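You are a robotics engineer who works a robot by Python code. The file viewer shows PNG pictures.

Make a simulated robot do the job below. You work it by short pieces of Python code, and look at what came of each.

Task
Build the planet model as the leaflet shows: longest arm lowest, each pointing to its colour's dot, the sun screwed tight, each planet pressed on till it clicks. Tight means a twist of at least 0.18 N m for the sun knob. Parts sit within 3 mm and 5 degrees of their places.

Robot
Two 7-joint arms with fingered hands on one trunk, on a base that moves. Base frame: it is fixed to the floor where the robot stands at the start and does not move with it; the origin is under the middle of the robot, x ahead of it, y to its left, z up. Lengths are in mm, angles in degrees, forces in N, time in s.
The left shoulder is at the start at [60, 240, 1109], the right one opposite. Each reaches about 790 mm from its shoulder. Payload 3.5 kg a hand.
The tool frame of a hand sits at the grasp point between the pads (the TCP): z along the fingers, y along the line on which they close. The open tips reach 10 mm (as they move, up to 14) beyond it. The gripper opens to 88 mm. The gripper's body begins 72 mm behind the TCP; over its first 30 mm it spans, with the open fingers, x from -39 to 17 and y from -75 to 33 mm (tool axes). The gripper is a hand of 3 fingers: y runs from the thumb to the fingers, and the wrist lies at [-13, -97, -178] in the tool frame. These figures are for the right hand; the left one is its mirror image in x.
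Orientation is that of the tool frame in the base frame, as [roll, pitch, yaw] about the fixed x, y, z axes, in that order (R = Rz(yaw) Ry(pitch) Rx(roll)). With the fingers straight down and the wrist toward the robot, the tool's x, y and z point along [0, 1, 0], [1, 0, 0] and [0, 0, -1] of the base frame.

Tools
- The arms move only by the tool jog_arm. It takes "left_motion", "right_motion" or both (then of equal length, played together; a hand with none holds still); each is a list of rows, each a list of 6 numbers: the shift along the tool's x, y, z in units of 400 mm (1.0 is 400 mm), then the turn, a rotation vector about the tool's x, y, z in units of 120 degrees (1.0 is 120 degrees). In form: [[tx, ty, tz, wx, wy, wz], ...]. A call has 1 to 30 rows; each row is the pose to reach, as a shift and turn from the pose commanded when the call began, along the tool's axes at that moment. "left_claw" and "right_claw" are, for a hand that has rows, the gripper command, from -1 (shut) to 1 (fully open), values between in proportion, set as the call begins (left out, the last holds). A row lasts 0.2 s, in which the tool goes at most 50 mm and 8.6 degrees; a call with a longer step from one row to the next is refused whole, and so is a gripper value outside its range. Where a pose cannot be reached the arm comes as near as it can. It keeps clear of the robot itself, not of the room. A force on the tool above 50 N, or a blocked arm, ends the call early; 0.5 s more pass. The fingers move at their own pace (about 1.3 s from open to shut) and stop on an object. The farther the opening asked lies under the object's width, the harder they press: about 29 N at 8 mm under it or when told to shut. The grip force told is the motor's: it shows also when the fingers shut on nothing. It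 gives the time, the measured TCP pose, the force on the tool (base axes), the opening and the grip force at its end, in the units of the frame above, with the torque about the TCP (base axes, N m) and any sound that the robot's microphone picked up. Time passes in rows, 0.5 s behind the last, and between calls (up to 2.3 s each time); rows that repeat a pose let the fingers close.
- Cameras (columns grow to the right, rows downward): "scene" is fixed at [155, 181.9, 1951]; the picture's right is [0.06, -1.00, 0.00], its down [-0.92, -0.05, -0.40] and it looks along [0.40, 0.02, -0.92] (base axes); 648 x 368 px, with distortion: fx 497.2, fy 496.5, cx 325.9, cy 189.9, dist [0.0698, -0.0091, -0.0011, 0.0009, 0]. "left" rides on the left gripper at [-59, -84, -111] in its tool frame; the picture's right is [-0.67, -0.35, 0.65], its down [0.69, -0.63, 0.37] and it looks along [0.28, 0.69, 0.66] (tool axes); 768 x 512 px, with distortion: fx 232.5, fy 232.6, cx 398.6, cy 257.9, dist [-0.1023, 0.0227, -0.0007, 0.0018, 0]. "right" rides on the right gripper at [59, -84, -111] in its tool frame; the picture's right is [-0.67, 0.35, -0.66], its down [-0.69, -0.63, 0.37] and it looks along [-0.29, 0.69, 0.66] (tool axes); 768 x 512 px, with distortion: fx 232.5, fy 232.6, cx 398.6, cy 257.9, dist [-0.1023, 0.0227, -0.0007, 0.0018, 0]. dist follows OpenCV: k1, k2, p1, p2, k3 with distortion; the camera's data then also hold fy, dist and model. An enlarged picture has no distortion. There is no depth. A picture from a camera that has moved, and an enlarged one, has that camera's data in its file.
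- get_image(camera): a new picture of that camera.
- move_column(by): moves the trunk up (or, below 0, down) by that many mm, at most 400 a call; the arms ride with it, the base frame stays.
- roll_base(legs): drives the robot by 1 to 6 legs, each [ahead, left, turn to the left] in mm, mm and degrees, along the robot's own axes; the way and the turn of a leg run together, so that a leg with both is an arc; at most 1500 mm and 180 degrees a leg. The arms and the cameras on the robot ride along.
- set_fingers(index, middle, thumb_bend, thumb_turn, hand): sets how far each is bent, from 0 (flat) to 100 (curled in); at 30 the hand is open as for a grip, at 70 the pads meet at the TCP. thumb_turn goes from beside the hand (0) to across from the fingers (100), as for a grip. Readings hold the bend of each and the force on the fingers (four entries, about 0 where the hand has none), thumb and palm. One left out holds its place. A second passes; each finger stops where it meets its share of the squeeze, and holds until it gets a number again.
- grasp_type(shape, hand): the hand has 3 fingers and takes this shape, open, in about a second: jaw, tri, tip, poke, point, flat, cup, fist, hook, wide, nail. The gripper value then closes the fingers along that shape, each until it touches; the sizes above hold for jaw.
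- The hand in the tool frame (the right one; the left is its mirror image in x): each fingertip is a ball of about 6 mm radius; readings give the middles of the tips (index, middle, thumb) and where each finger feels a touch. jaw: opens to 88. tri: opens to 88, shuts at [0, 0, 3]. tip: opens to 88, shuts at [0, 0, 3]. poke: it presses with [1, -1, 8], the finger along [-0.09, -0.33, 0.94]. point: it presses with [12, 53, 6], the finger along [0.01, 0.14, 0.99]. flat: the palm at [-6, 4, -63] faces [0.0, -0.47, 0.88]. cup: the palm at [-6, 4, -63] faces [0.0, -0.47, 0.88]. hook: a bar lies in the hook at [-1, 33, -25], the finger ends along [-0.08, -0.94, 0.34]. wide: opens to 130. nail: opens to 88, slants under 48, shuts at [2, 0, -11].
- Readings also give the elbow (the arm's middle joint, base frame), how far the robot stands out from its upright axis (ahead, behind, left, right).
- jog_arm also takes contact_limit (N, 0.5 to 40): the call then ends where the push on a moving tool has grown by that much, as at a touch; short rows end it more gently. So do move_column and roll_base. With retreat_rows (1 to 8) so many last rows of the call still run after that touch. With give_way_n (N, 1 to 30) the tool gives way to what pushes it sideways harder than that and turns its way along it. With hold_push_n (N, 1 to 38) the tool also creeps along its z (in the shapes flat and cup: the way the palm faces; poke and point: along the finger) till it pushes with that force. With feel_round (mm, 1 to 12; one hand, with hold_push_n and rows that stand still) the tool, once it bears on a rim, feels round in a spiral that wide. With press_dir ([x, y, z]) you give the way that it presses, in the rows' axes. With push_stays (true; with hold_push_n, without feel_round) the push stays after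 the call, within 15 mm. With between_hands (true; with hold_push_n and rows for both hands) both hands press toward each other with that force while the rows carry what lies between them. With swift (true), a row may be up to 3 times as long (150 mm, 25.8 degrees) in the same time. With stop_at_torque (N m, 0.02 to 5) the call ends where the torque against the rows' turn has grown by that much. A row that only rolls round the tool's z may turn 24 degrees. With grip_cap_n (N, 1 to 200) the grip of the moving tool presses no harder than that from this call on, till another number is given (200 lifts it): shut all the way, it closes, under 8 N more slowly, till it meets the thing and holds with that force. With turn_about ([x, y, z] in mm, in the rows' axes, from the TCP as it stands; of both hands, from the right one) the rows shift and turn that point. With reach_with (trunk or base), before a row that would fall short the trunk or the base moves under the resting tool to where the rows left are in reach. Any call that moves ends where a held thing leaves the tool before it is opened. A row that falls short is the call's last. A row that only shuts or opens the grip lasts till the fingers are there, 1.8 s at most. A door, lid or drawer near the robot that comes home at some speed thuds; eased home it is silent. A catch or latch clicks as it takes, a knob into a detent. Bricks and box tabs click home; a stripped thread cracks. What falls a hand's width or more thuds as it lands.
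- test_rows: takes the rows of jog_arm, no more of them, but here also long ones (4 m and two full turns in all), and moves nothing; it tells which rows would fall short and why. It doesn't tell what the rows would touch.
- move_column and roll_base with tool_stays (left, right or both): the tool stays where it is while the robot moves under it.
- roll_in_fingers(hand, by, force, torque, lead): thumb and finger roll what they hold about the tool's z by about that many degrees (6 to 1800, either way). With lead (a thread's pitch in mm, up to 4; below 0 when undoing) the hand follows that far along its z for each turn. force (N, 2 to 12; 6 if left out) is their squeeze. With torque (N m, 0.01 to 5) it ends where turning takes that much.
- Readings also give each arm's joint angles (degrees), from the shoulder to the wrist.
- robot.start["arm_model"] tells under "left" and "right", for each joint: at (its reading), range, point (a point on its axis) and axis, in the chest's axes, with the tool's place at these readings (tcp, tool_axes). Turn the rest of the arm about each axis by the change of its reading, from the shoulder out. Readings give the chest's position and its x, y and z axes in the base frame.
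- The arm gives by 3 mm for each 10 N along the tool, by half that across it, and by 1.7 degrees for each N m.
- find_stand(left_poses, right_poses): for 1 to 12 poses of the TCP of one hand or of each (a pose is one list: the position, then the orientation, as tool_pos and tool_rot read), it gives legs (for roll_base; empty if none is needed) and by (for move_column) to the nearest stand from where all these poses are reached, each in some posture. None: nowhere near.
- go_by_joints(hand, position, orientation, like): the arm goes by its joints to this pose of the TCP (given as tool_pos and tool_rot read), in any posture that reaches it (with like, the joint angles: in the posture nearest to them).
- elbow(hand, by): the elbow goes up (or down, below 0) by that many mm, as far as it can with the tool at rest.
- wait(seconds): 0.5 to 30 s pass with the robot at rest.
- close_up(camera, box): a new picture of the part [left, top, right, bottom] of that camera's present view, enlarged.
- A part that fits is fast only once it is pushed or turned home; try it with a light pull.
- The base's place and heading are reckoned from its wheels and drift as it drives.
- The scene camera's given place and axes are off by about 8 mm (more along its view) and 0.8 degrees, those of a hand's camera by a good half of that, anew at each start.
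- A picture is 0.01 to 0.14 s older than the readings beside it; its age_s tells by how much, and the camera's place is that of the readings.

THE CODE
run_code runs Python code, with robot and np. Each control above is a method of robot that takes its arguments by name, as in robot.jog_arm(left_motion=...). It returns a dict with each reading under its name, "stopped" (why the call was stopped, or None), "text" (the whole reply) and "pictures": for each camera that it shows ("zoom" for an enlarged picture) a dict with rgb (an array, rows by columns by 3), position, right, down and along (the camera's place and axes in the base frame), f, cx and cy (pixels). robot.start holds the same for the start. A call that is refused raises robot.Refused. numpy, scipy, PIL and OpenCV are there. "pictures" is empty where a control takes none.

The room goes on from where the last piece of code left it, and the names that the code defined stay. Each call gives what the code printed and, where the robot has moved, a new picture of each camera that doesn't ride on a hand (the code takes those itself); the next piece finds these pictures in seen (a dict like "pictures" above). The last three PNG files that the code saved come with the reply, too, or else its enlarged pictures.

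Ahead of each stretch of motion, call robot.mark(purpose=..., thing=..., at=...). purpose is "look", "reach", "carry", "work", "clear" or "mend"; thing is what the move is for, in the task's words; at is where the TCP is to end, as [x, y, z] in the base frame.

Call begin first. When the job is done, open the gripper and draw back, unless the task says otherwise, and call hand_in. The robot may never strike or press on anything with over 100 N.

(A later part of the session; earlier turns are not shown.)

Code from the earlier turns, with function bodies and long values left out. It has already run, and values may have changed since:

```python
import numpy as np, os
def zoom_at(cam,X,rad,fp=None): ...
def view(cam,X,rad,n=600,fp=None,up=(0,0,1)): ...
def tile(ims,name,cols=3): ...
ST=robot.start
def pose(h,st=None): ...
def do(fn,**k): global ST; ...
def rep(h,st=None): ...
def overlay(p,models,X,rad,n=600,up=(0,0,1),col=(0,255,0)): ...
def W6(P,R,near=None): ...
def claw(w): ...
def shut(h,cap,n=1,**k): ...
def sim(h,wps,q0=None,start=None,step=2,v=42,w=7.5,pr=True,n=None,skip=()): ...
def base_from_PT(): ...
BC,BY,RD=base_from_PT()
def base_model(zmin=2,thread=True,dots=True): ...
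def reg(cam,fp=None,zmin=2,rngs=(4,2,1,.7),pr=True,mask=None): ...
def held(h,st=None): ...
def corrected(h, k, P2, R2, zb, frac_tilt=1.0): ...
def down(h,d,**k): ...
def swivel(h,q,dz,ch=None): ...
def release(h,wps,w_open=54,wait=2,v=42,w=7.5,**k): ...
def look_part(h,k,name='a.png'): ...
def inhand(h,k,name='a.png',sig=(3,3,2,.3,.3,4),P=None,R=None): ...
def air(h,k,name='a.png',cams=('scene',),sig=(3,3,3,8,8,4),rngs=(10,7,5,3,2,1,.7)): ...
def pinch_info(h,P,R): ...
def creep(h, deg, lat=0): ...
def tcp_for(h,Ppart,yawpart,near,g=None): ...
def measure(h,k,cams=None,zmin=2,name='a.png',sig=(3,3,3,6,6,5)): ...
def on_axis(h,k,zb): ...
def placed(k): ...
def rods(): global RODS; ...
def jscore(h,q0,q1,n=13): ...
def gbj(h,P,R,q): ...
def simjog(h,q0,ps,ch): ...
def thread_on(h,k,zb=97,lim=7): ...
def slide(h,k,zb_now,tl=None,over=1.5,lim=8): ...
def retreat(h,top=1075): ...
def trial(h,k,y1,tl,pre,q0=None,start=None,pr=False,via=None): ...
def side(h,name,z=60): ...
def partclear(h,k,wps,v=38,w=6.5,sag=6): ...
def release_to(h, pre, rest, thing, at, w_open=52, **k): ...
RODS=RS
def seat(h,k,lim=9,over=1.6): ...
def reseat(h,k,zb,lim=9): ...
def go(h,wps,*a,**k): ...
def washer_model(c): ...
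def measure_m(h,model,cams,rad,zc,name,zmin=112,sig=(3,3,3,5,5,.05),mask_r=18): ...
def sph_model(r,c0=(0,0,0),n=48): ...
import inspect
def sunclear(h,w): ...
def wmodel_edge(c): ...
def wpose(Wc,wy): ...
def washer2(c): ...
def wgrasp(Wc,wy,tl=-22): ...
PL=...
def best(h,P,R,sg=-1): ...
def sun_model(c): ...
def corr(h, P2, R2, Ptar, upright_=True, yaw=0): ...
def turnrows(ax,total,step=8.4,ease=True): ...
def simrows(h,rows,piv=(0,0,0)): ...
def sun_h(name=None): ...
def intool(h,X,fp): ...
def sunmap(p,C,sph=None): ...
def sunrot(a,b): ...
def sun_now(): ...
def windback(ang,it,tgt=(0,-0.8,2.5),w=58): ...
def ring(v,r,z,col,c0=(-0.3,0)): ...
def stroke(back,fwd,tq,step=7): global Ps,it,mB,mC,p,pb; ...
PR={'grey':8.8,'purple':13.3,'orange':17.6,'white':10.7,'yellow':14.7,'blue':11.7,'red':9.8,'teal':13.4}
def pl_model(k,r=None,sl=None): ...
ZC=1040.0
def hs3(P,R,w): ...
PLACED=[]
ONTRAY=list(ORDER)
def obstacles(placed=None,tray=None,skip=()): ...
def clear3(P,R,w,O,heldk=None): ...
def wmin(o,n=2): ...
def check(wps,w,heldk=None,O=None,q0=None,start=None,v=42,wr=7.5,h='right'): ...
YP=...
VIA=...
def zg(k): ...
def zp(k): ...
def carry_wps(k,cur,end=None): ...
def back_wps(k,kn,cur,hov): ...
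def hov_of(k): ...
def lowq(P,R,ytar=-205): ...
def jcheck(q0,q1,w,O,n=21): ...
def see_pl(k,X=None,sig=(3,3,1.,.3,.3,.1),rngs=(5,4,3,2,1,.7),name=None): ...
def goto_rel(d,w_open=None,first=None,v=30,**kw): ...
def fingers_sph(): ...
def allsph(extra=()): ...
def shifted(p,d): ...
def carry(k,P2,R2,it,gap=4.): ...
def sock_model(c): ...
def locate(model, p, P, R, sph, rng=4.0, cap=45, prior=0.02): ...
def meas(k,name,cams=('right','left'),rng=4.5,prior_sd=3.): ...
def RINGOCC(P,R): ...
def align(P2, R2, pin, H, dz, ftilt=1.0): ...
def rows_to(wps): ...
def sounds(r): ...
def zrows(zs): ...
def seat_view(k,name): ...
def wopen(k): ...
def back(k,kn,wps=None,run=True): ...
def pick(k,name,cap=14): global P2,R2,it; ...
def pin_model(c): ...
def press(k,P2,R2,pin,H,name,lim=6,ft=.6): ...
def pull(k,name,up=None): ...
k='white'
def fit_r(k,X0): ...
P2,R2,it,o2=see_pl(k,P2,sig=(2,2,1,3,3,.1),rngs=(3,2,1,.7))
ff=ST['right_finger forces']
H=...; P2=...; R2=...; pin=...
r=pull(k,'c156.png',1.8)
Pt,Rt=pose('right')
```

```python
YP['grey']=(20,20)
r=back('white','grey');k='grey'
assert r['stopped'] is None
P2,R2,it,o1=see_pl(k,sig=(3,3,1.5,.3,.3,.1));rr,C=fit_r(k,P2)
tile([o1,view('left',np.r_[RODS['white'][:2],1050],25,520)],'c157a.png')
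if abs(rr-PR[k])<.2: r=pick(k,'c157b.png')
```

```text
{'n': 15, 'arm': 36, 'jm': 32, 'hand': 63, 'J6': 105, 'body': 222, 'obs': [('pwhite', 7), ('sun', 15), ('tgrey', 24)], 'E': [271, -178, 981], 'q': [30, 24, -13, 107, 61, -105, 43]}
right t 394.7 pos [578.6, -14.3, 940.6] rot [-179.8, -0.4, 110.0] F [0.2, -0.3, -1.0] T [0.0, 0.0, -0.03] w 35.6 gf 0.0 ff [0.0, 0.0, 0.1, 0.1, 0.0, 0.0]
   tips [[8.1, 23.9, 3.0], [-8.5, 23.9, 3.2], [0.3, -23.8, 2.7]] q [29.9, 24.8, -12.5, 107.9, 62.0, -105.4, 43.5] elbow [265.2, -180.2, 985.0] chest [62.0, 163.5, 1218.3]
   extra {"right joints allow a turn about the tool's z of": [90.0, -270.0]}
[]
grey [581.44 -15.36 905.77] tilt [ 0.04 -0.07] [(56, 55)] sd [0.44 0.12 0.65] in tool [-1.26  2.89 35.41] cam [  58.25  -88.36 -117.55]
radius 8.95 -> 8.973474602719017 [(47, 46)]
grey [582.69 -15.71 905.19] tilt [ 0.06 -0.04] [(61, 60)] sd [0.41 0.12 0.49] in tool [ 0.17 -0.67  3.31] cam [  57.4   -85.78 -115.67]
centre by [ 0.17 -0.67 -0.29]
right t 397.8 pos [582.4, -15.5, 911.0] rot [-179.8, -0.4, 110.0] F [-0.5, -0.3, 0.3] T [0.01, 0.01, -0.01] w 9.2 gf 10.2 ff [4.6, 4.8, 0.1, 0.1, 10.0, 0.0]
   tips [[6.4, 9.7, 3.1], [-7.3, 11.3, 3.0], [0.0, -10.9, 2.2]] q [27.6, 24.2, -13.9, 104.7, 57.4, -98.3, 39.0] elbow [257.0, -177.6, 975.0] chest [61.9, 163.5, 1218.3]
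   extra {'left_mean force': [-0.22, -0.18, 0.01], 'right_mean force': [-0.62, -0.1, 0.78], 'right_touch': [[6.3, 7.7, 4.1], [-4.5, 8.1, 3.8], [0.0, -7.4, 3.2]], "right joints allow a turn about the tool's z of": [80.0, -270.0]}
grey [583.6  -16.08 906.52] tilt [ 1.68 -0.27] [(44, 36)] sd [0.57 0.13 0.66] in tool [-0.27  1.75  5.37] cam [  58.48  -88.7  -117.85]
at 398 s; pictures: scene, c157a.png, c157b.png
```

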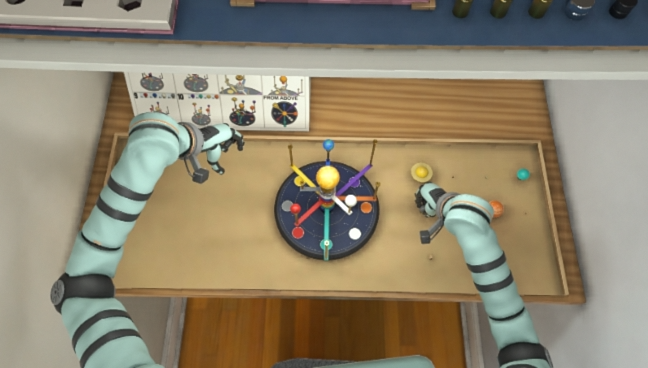

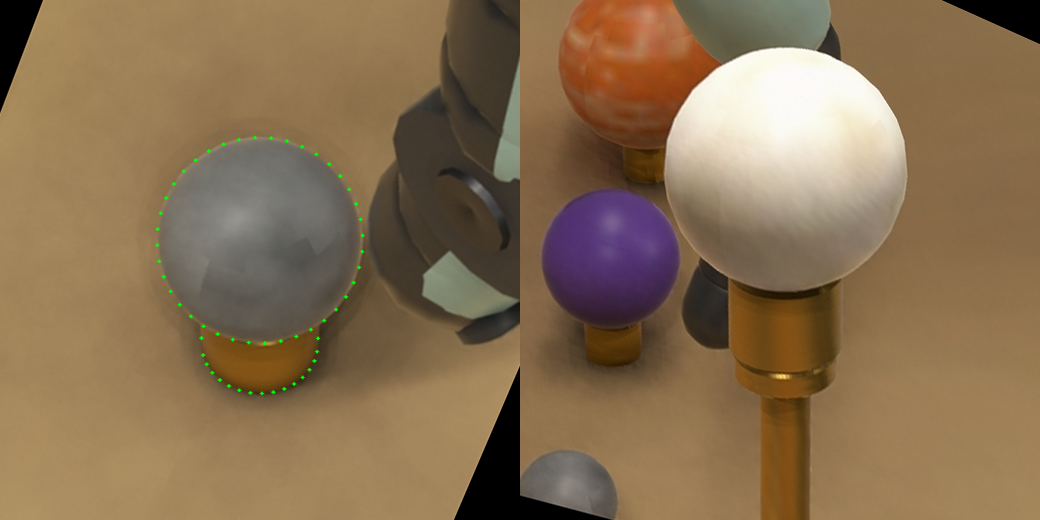

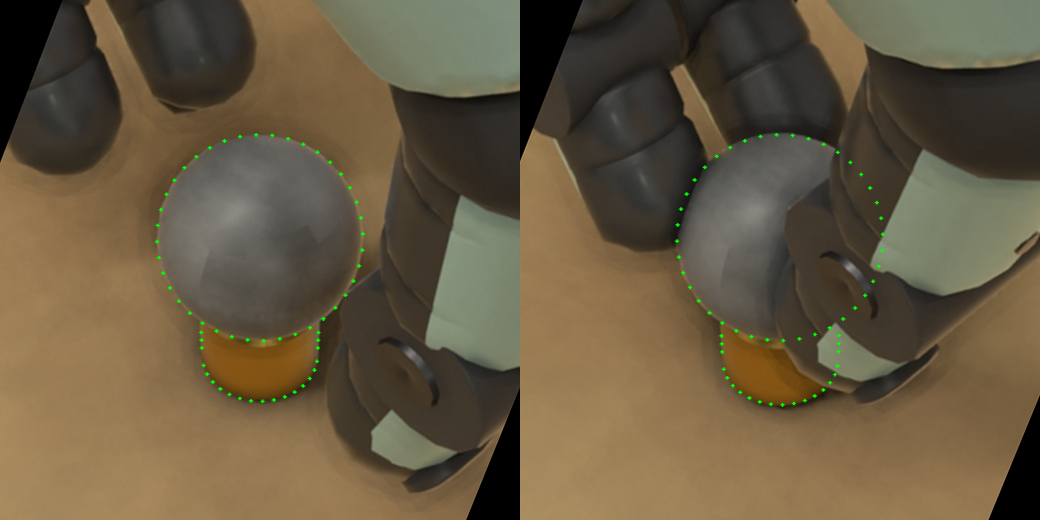

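```python
r=carry(k,P2,R2,it+[0,0,1.],gap=4.5)
if r['stopped'] is None: P2,R2,pin,H=meas(k,'c158.png')
```

```text
[ 568.74  256.6  1074.28   20.     -0.43   -1.28] {'n': 13, 'arm': 46, 'jm': 17, 'hand': 91, 'J6': 99, 'body': 218, 'obs': [('sun', 20), ('tyellow', 30), ('pred', 30)], 'E': [391, -22, 1106], 'q': [69, 5, -38, 89, 67, -121, 85]}
right t 401.0 pos [567.4, 259.9, 1073.2] rot [178.7, 1.0, 109.7] F [0.3, -0.4, -0.5] T [0.01, -0.02, 0.02] w 7.7 gf 9.6 ff [5.1, 6.4, 0.1, 0.0, 8.0, 0.1]
   tips [[6.8, 9.3, 3.2], [-8.5, 10.6, 2.9], [0.6, -10.8, 2.4]] q [75.4, 12.5, -47.8, 90.8, 73.5, -115.4, 91.7] elbow [408.3, -45.8, 1142.2] chest [64.0, 166.0, 1218.7]
   extra {'right_touch': [[4.5, 6.8, 3.9], [-6.3, 8.4, 5.0], [0.2, -5.9, 4.6]], "right joints allow a turn about the tool's z of": [50.0, -120.0]}
  right scores sphere 0.93 17 socket 0.9 17 pin 0.75 68 pin d [ 0.3 -0.6  0.3]
  left scores sphere 0.89 32 socket 0.91 28 pin 0.72 89 pin d [-1.4 -1.6  0.9]
grey socket off [-1.03  1.24] above collar 9.58 centre off [-0.9   1.78] tilt [0.4 1.8] resid [ 0.   0.1 -0.   0.3  0.  -0.2  0.  -0.2]
  in tool [-2.41  1.7   6.46]
at 401 s; pictures: scene, c158.png
```

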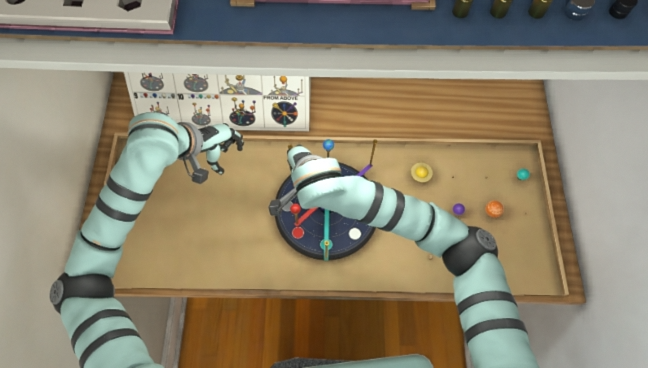

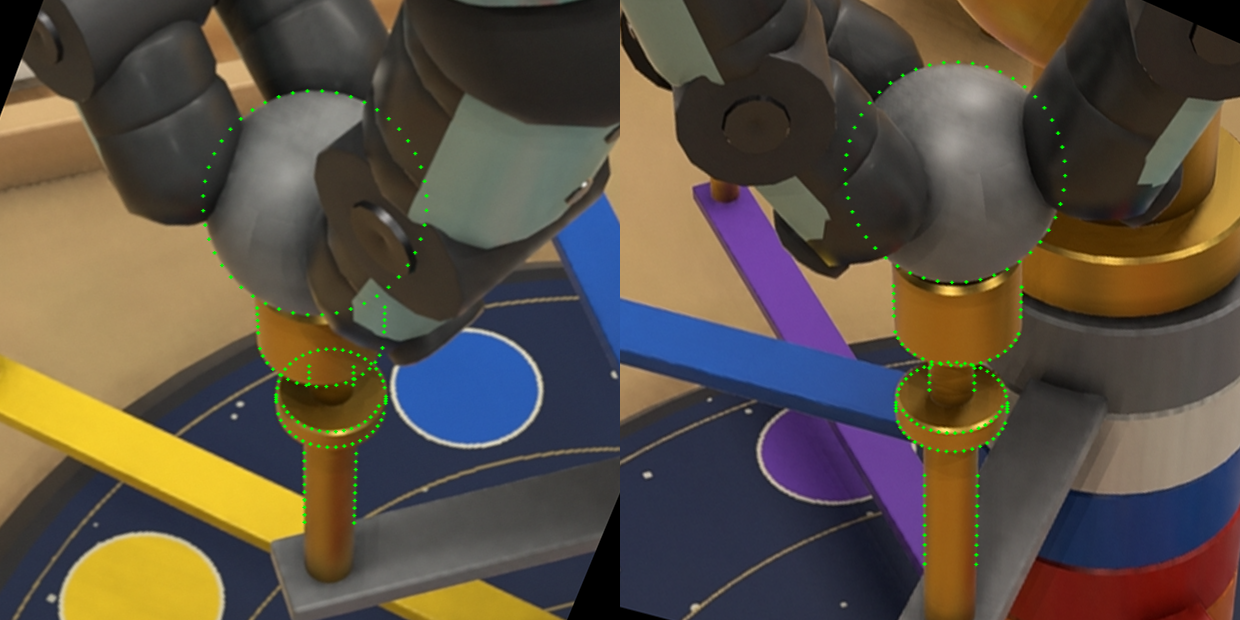

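```python
r=press(k,P2,R2,pin,H,'c159a.png')
if 'snap' in str(r.get('heard')): r=pull(k,'c159b.png',float(np.clip(1.9+0.4*ST['right_force'][2],2.2,3.6)))
```

```text
right t 403.1 pos [568.1, 257.1, 1063.1] rot [177.9, -0.3, 109.8] F [0.3, 1.0, 1.6] T [-0.02, -0.01, 0.02] w 8.6 gf 12.6 ff [5.7, 6.5, 0.0, 0.1, 9.3, 0.0]
   tips [[8.1, 8.8, 4.0], [-8.5, 10.6, 2.9], [0.6, -10.8, 2.4]] q [73.5, 13.1, -48.0, 91.9, 71.0, -112.7, 90.6] elbow [407.1, -52.0, 1135.4] chest [63.7, 166.1, 1218.7]
   extra {'right_touch': [[4.3, 7.2, 3.4], [-5.7, 8.3, 4.2], [-0.2, -6.1, 4.3]], "right joints allow a turn about the tool's z of": [50.0, -120.0], 'heard': 'snap'}
['heard: snap']
pull 2.5 mean force [0.11, -0.68, -0.02] []
at 404 s; pictures: scene, c159a.png, c159b.png
```

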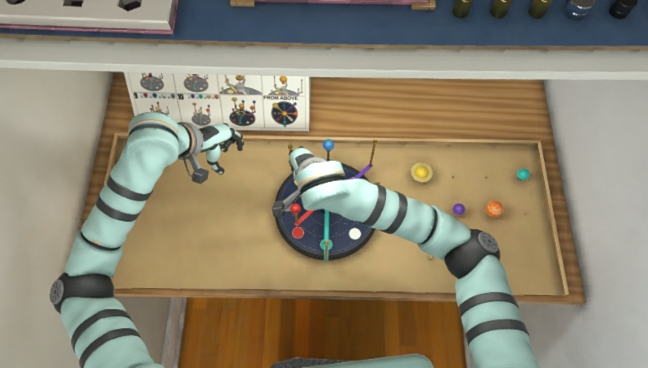

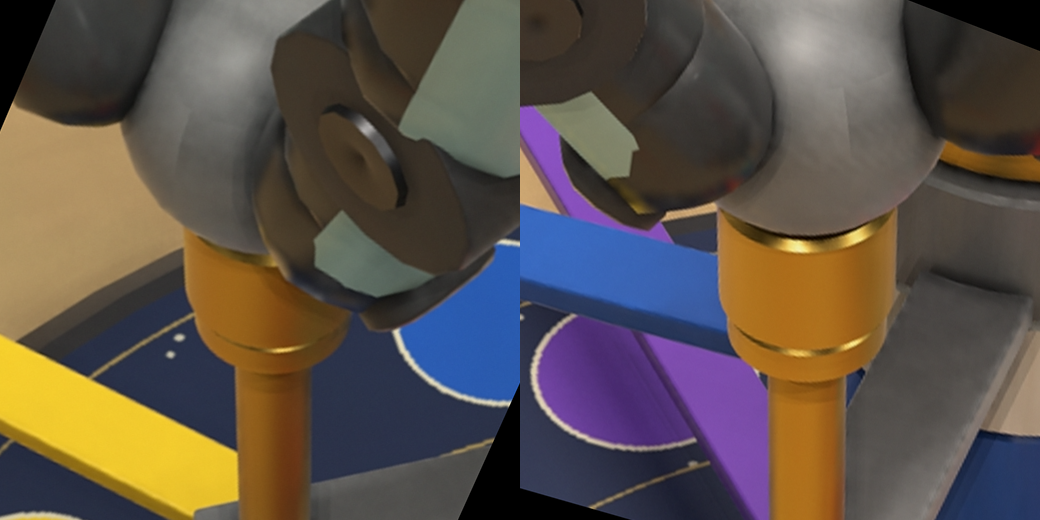

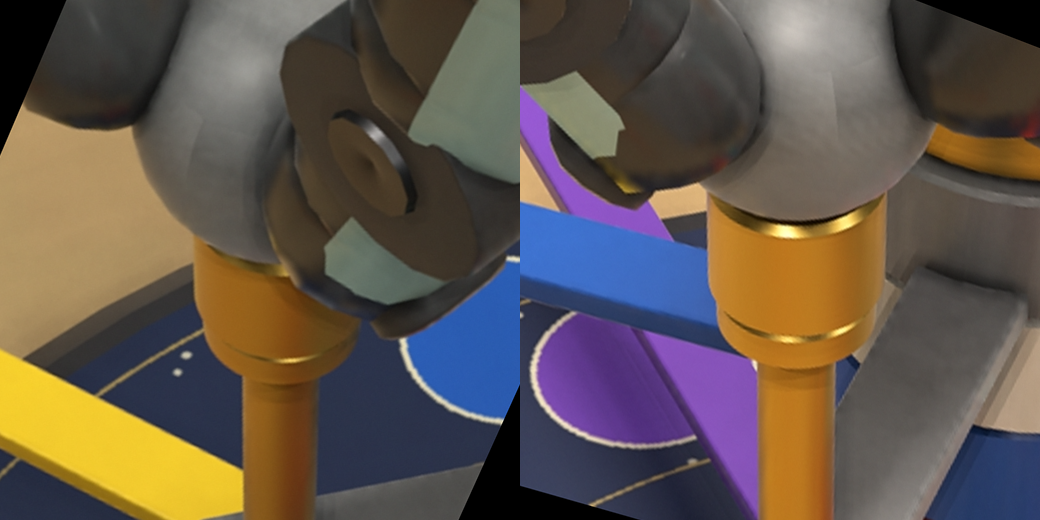

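```python
r=pull(k,'c160.png',1.3)
PLACED.append('grey')
q,ep=back('grey','purple',run=False)
hv=hov_of('purple');g=np.r_[PL['purple'],zg('purple'),hv[3:]];O=obstacles(tray=[x for x in ONTRAY if x!='purple'],skip=('rpurple',))
q,ep,d=check([g],40,None,O,q,ep);print(d)
q,ep,d=check(carry_wps('purple',g),27,'purple',O,q,ep);print('  carry',d)
```

```text
pull 1.3 mean force [-0.52, -0.78, -3.51] []
{'n': 15, 'arm': 32, 'jm': 21, 'hand': 89, 'J6': 96, 'body': 270, 'obs': [('pgrey', 13), ('sun', 21), ('tpurple', 25)], 'E': [258, -251, 1020], 'q': [29, 40, -13, 107, 69, -96, 44]}
{'n': 3, 'arm': 37, 'jm': 37, 'hand': 173, 'J6': 90, 'body': 257, 'obs': [('tyellow', 51), ('torange', 53), ('tteal', 144)], 'E': [246, -244, 1006], 'q': [26, 38, -14, 104, 63, -90, 40]}
  carry {'n': 10, 'arm': 38, 'jm': 37, 'hand': 75, 'J6': 91, 'body': 259, 'obs': [('torange', 48), ('tyellow', 56), ('rorange', 72)], 'E': [402, -105, 1119], 'q': [67, 21, -26, 79, 70, -107, 57]}
at 405 s; pictures: scene, c160.png
```

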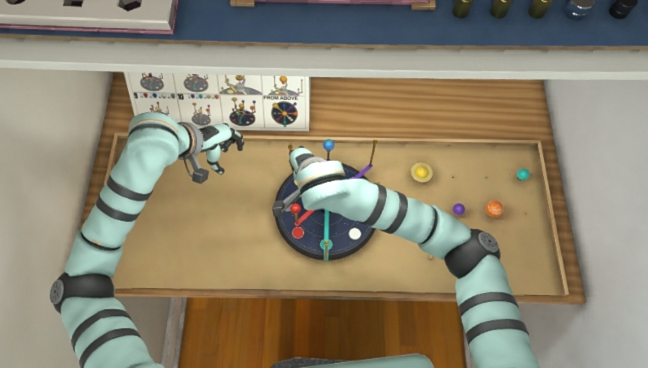

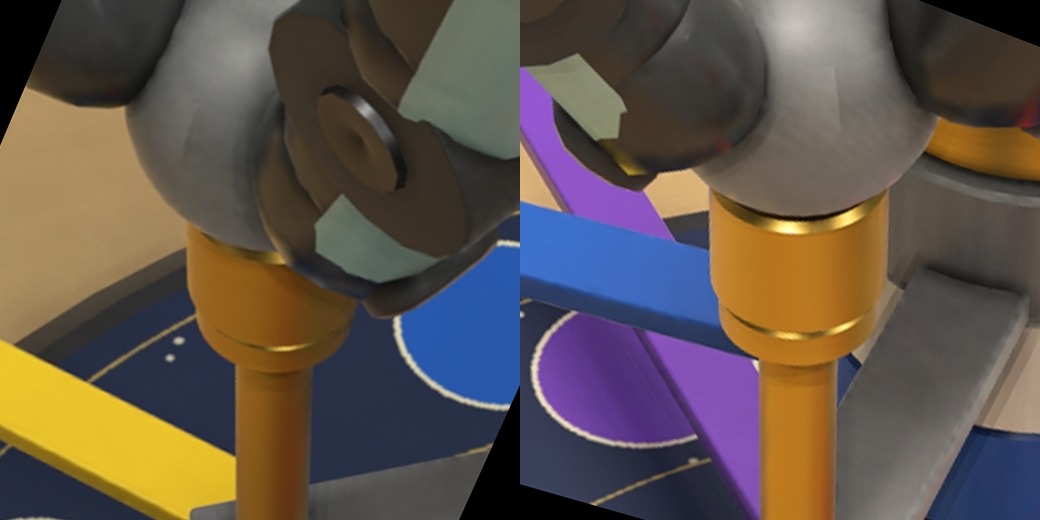

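```python
r=back('grey','purple');k='purple'
assert r['stopped'] is None
P2,R2,it,o1=see_pl(k,sig=(3,3,1.5,.3,.3,.1));rr,C=fit_r(k,P2)
tile([o1,view('left',np.r_[RODS['grey'][:2],1050],25,520)],'c161a.png')
if abs(rr-PR[k])<.25: r=pick(k,'c161b.png')
```

```text
{'n': 15, 'arm': 32, 'jm': 21, 'hand': 89, 'J6': 96, 'body': 270, 'obs': [('pgrey', 13), ('sun', 21), ('tpurple', 25)], 'E': [258, -251, 1020], 'q': [29, 40, -13, 107, 69, -96, 44]}
right t 410.9 pos [584.9, -91.4, 950.8] rot [179.7, -0.2, 105.1] F [-1.4, 0.1, -0.6] T [-0.03, -0.01, -0.01] w 38.6 gf 0.1 ff [0.1, 0.1, 0.1, 0.0, 0.0, 0.1]
   tips [[7.0, 24.5, 4.0], [-8.5, 26.1, 3.7], [0.4, -26.2, 1.5]] q [28.8, 41.4, -13.7, 107.3, 68.7, -95.0, 45.1] elbow [256.0, -255.7, 1021.4] chest [62.7, 163.7, 1218.5]
   extra {"right joints allow a turn about the tool's z of": [130.0, -150.0]}
[]
purple [585.96 -95.38 910.82] tilt [ 0.05 -0.05] [(49, 42)] sd [0.31 0.11 0.48] in tool [-2.32  0.41 40.82] cam [  57.25  -88.54 -117.8 ]
radius 13.45 -> 13.548875531880832 [(46, 41)]
purple [586.38 -93.26 910.52] tilt [ 0.04 -0.09] [(54, 47)] sd [0.31 0.12 0.38] in tool [ 0.58 -1.29  3.97] cam [  58.27  -86.75 -118.05]
centre by [ 0.58 -1.29  0.37]
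right t 413.4 pos [585.0, -92.7, 913.7] rot [179.6, -0.1, 105.1] F [-0.2, 0.1, -0.5] T [-0.01, -0.01, -0.01] w 18.3 gf 9.9 ff [4.6, 2.3, 0.0, 0.0, 7.1, 0.0]
   tips [[8.3, 13.1, 4.1], [-7.7, 14.0, 3.9], [-0.3, -19.3, 2.8]] q [25.5, 38.7, -14.2, 104.2, 63.2, -89.0, 39.8] elbow [242.1, -246.6, 1007.3] chest [62.4, 163.7, 1218.7]
   extra {'left_mean force': [-0.32, 0.09, -0.06], 'right_mean force': [0.16, -0.05, 0.19], 'right_touch': [[5.8, 10.2, 3.3], [-5.8, 9.8, 1.7], [-0.5, -14.8, 3.3]], "right joints allow a turn about the tool's z of": [140.0, -260.0]}
purple [584.61 -95.13 910.52] tilt [-3.27 -0.67] [(43, 38)] sd [0.43 0.14 0.47] in tool [-0.74 -1.3   3.98] cam [  57.7   -87.62 -117.76]
at 413 s; pictures: scene, c161a.png, c161b.png
```

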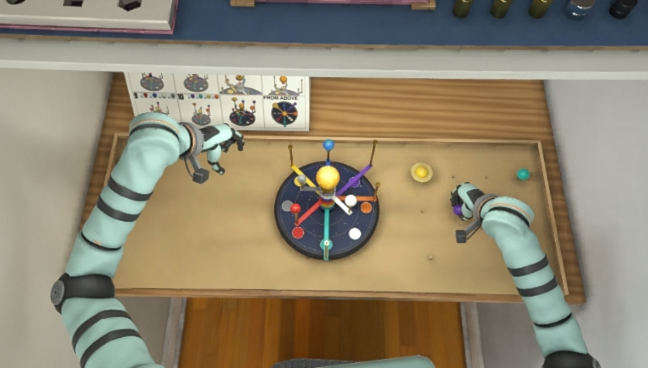

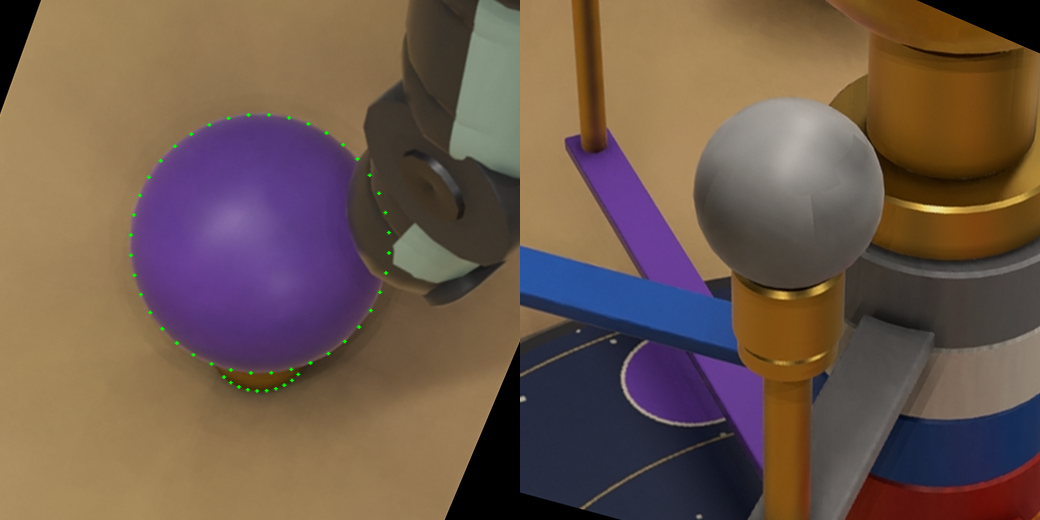

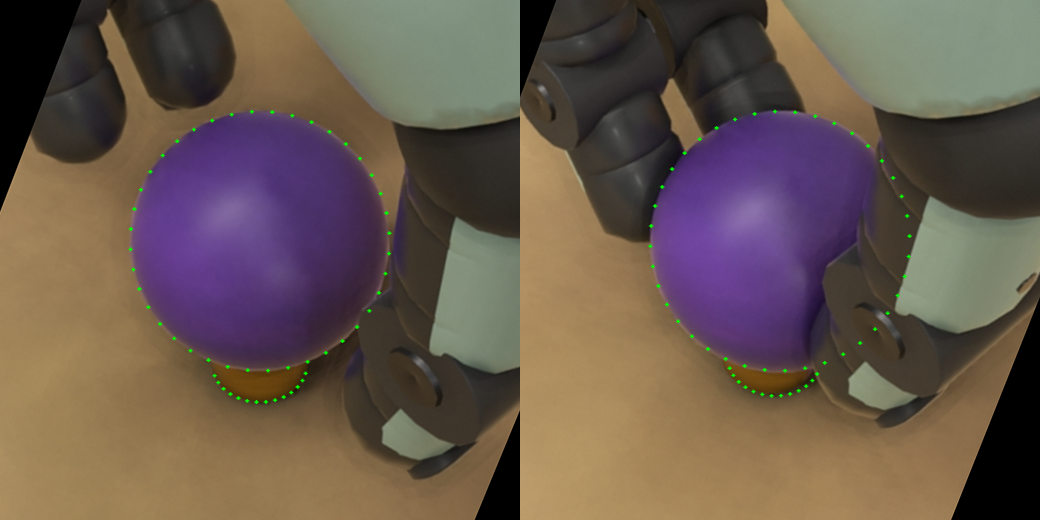

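```python
adjL,fl,_,pbl=reg('left',zmin=130,mask=(np.array([BC+[0,0,158]]),np.array([26.])))
adjS,fs,_,pbs=reg('scene',zmin=130,mask=(np.array([BC+[0,0,158]]),np.array([26.])))
def rays_meet(L):
    A=np.zeros((3,3));b=np.zeros(3)
    for o,X in L:
        d=X-o;d/=np.linalg.norm(d);M=np.eye(3)-np.outer(d,d);A+=M;b+=M@o
    Y=np.linalg.solve(A,b);return Y,[round(float(np.linalg.norm(np.cross(Y-o,(X-o)/np.linalg.norm(X-o)))),1) for o,X in L]
ov=[];PIN={}
for kk in('purple','teal','yellow','orange'):
    pin=np.r_[RODS[kk][:2],ZC];L=[]
    for cam,adj,fp in(('left',adjL,fl),('scene',adjS,fs)):
        p=adj(zoom_at(cam,pin,22,fp));Pp,s,n=locate(pin_model,p,pin,np.eye(3),None,7.,prior=.005);L.append((p['position'],Pp));ov.append(overlay(p,[(pin_model,Pp,np.eye(3))],pin,18,390))
    PIN[kk],e=rays_meet(L);print(kk,(PIN[kk]-pin).round(1),e)
tile(ov,'c162.png',cols=4)
```

```text
reg left d [-0.91  0.14  0.31] axis top d [-1.02  0.09  0.31] [-0.08 -0.05 -0.02] [(144, 119)] [0.12 0.25 0.37]
reg scene d [-0.23  0.02 -0.01] axis top d [-0.23  0.01 -0.01] [-0.07 -0.   -0.  ] [(132, 124)] [0.23 0.13 0.48]
purple [-1.2 -0.1  0.1] [0.0, 0.0]
teal [ 0.8 -0.3 -0.7] [0.2, 0.2]
yellow [ 1.  -2.4 -0.3] [0.0, 0.0]
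orange [-0.1  0.3 -0.2] [0.0, 0.0]
at 413 s; pictures: c162.png
```

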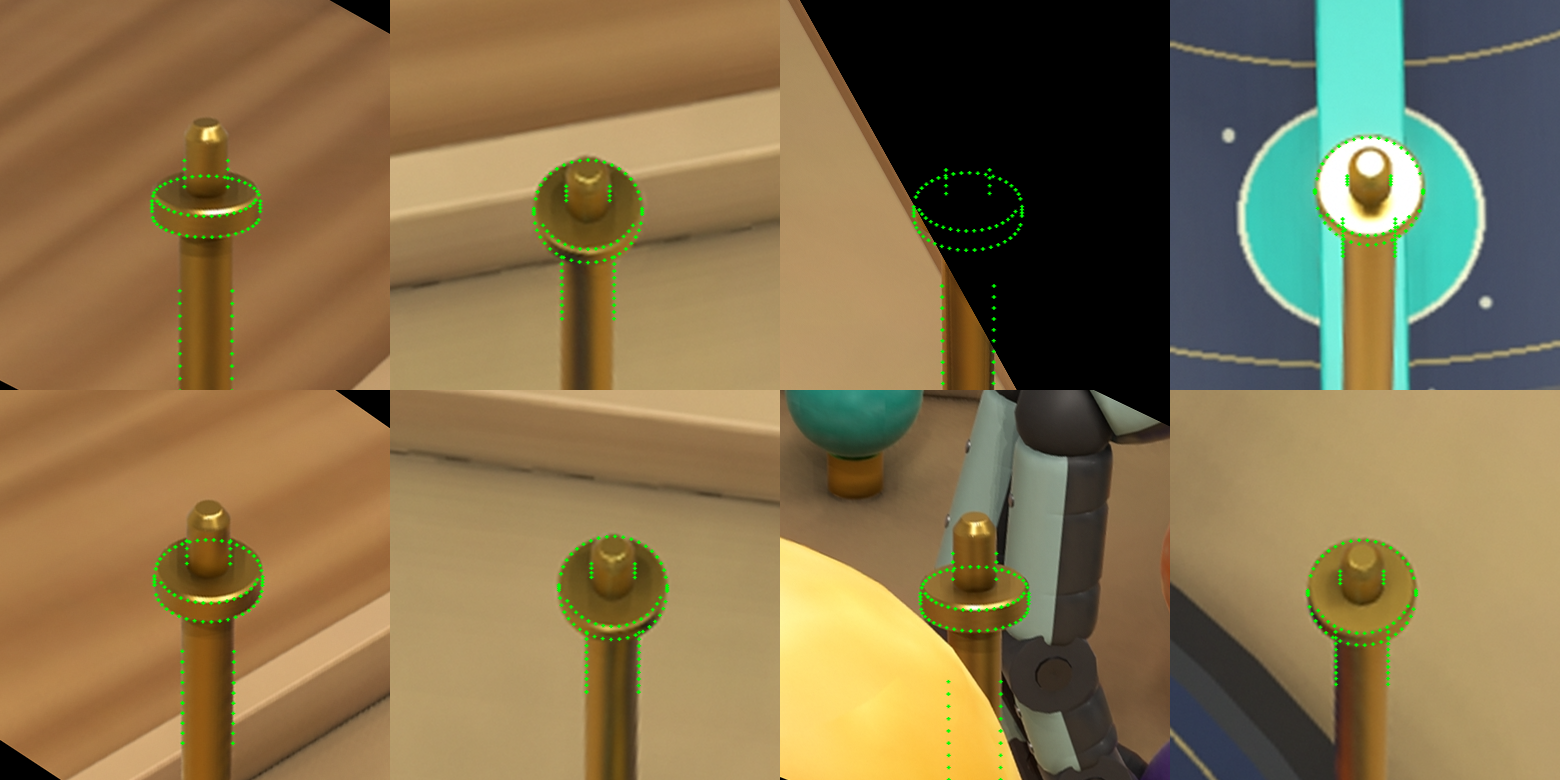

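```python
for kk in('purple','yellow','orange'): RODS[kk][:2]=PIN[kk][:2]
r=carry(k,P2,R2,it+[0,0.5,1.5],gap=4.5)
if r['stopped'] is None: P2,R2,pin,H=meas(k,'c163.png')
```

```text
[ 676.02  109.96 1077.88   19.97    0.3     2.94] {'n': 10, 'arm': 36, 'jm': 37, 'hand': 69, 'J6': 90, 'body': 260, 'obs': [('torange', 49), ('tyellow', 56), ('rorange', 72)], 'E': [405, -101, 1130], 'q': [69, 20, -27, 75, 73, -108, 57]}
right t 416.5 pos [677.7, 108.3, 1076.5] rot [-177.1, -0.3, 110.0] F [0.6, -0.3, -0.8] T [-0.02, 0.01, -0.03] w 16.7 gf 14.1 ff [8.7, 6.0, 0.0, 0.0, 13.0, 0.0]
   tips [[7.5, 12.3, 3.5], [-6.4, 14.1, 3.1], [-0.5, -18.1, 2.3]] q [69.0, 21.5, -28.1, 76.8, 73.7, -108.2, 57.9] elbow [405.9, -105.9, 1129.6] chest [63.8, 164.0, 1218.5]
   extra {'right_touch': [[5.9, 9.9, 3.3], [-6.4, 10.5, 2.6], [0.1, -13.6, 2.9]], "right joints allow a turn about the tool's z of": [90.0, -70.0]}
  right scores sphere 0.84 37 socket 0.47 14 pin 0.67 90 pin d [0.4 0.  0.2]
  left scores sphere 0.83 44 socket 0.36 29 pin 0.4 93 pin d [-0.4  0.1 -0.6]
purple socket off [ 2.41 -1.67] above collar 11.26 centre off [ 0.88 -1.81] tilt [-4.1 -0.4] resid [ 0.  -0.3  0.  -0.4 -0.1  0.2 -0.1  0.3]
  in tool [-0.71 -1.29  3.67]
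at 417 s; pictures: scene, c163.png
```

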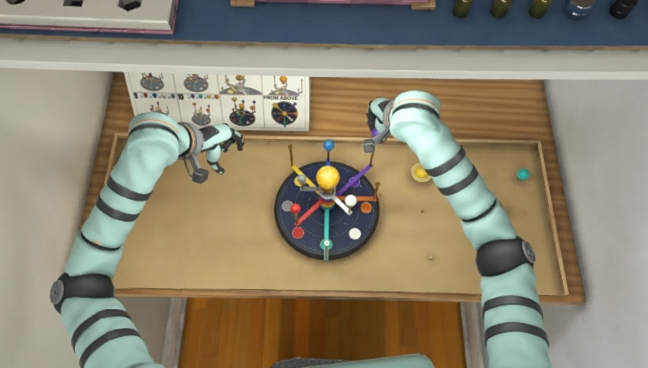

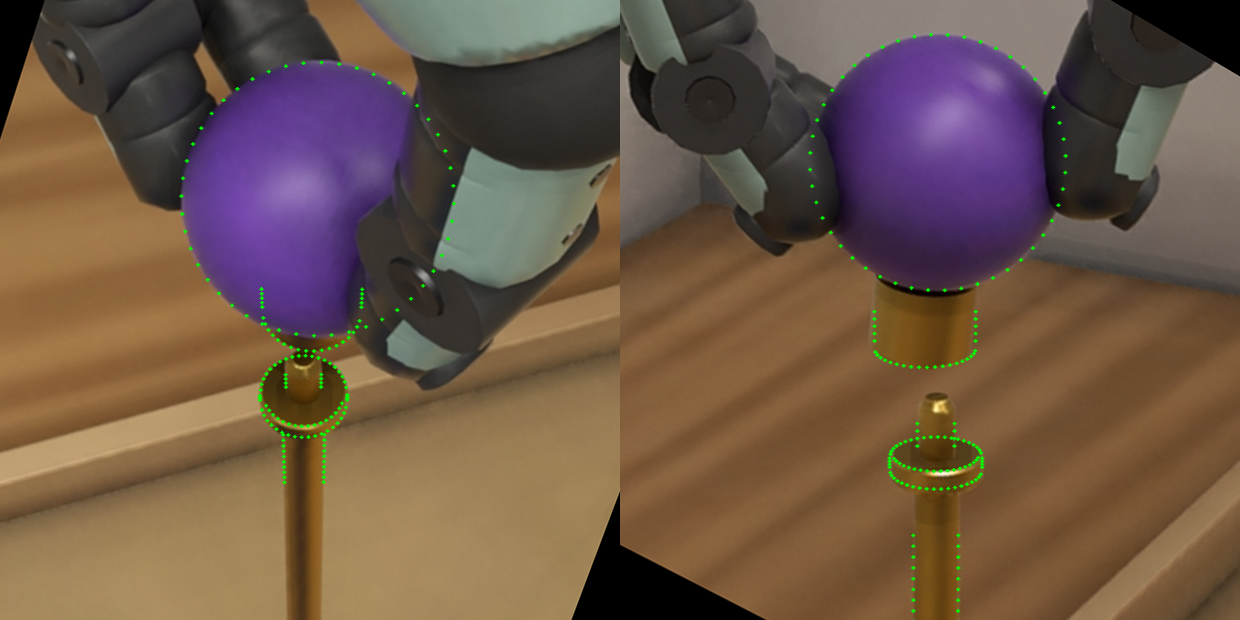

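```python
def approach(k,P2,R2,pin,H,hto=8.2,ft=.9):
    h=(P2-R2@[0,0,H])[2]-ZC;e=align(P2,R2,pin,H,h-hto,ft);r=go('right',[e],v=6,w=3.5);return r
r=approach(k,P2,R2,pin,H);rep('right')
P2,R2,pin,H=meas(k,'c164.png')
```

```text
right t 417.5 pos [676.4, 110.4, 1074.4] rot [-173.3, -1.5, 110.0] F [-0.7, 0.3, 0.7] T [0.0, 0.05, 0.01] w 16.7 gf 14.2 ff [8.6, 6.0, 0.1, 0.1, 13.0, 0.0]
   tips [[7.5, 12.3, 3.5], [-6.4, 14.1, 3.1], [-0.5, -18.1, 2.3]] q [70.9, 20.4, -27.9, 72.6, 76.9, -110.7, 58.1] elbow [407.3, -97.0, 1138.0] chest [63.8, 164.2, 1218.5]
   extra {'right_touch': [[6.1, 10.4, 2.6], [-6.0, 11.1, 2.5], [-0.9, -14.5, 2.3]], "right joints allow a turn about the tool's z of": [80.0, -60.0]}
  right scores sphere 0.89 37 socket 0.61 12 pin 0.71 68 pin d [0.1 0.2 0. ]
  left scores sphere 0.8 43 socket 0.37 29 pin 0.39 91 pin d [-0.4  0.  -0.6]
purple socket off [0.45 1.35] above collar 9.11 centre off [-0.63  0.65] tilt [-2.9 -1.9] resid [-0.  -0.   0.2 -1.2  0.   0.4 -0.5  0.5]
  in tool [-0.15 -1.36  4.05]
at 418 s; pictures: scene, c164.png
```

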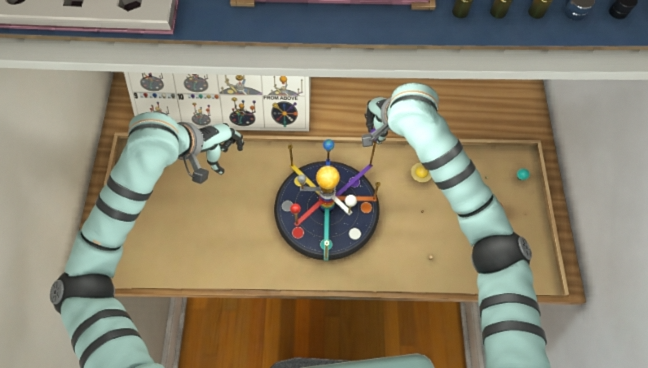

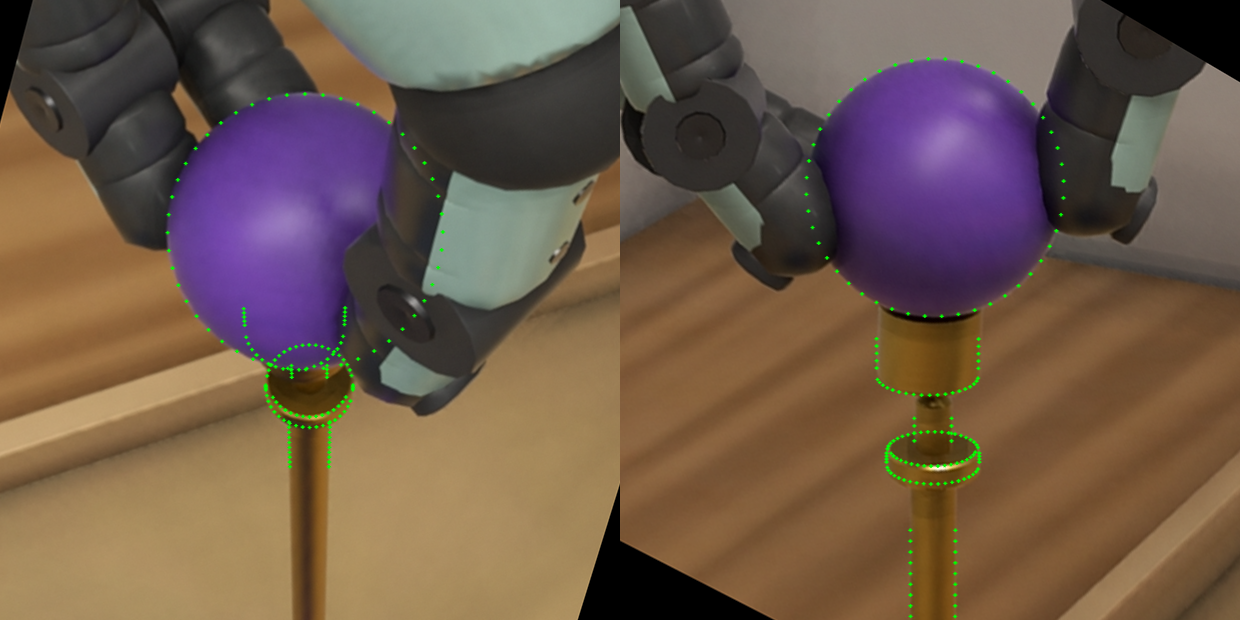

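```python
src=inspect.getsource(meas).replace("rng=4.5,prior_sd=3.)","rng=4.5,prior_sd=3.,nosock=(),tsd=6.,Rp=None)").replace("Bm+d,sB*min(1,nB/10))","Bm+d,0 if cam in nosock else sB*min(1,nB/10))").replace("np.radians(6)","np.radians(tsd)").replace("P,R=held('right');pin","P,R=held('right');R=R if Rp is None else Rp;pin")
exec(src,globals());MEAS_SRC=src
P2,R2,pin,H=meas(k,'c165.png',nosock=('right',),tsd=2.,Rp=np.eye(3))
```

```text
right scores sphere 0.86 39 socket 0.57 13 pin 0.71 68 pin d [-0.1  0.3 -0.1]
  left scores sphere 0.82 44 socket 0.34 29 pin 0.38 91 pin d [-0.5  0.  -0.6]
purple socket off [0.26 0.67] above collar 8.57 centre off [-0.24  0.27] tilt [-1.3 -1.1] resid [ 0.  -0.2  0.7 -1.7 -0.1  0.1  0.1  0.1]
  in tool [-0.44 -1.17  4.66]
at 418 s; pictures: c165.png
```

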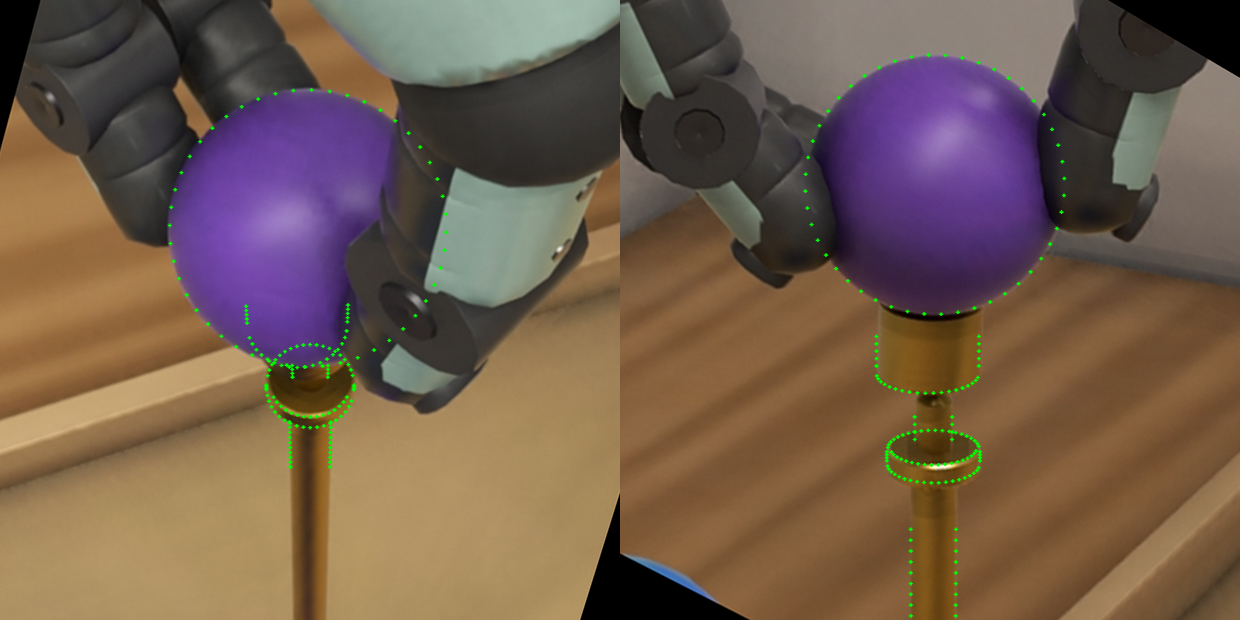

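```python
r=press(k,P2,R2,pin,H,'c166a.png',ft=.3)
```

```text
right t 419.5 pos [673.9, 110.0, 1066.0] rot [-172.7, -0.9, 110.0] F [1.3, -0.9, 1.6] T [0.02, 0.01, 0.03] w 16.6 gf 13.9 ff [8.4, 5.0, 0.1, 0.1, 13.0, 0.1]
   tips [[7.5, 12.3, 3.5], [-8.1, 13.4, 2.8], [0.1, -17.3, 2.0]] q [70.4, 20.2, -28.4, 72.1, 76.4, -110.2, 57.7] elbow [407.4, -97.0, 1135.4] chest [63.6, 164.0, 1218.5]
   extra {'right_touch': [[5.8, 10.2, 3.0], [-7.4, 11.1, 2.9], [-0.1, -13.0, 2.9]], "right joints allow a turn about the tool's z of": [80.0, -60.0], 'heard': 'snap'}
['heard: snap']
at 419 s; pictures: scene, c166a.png
```

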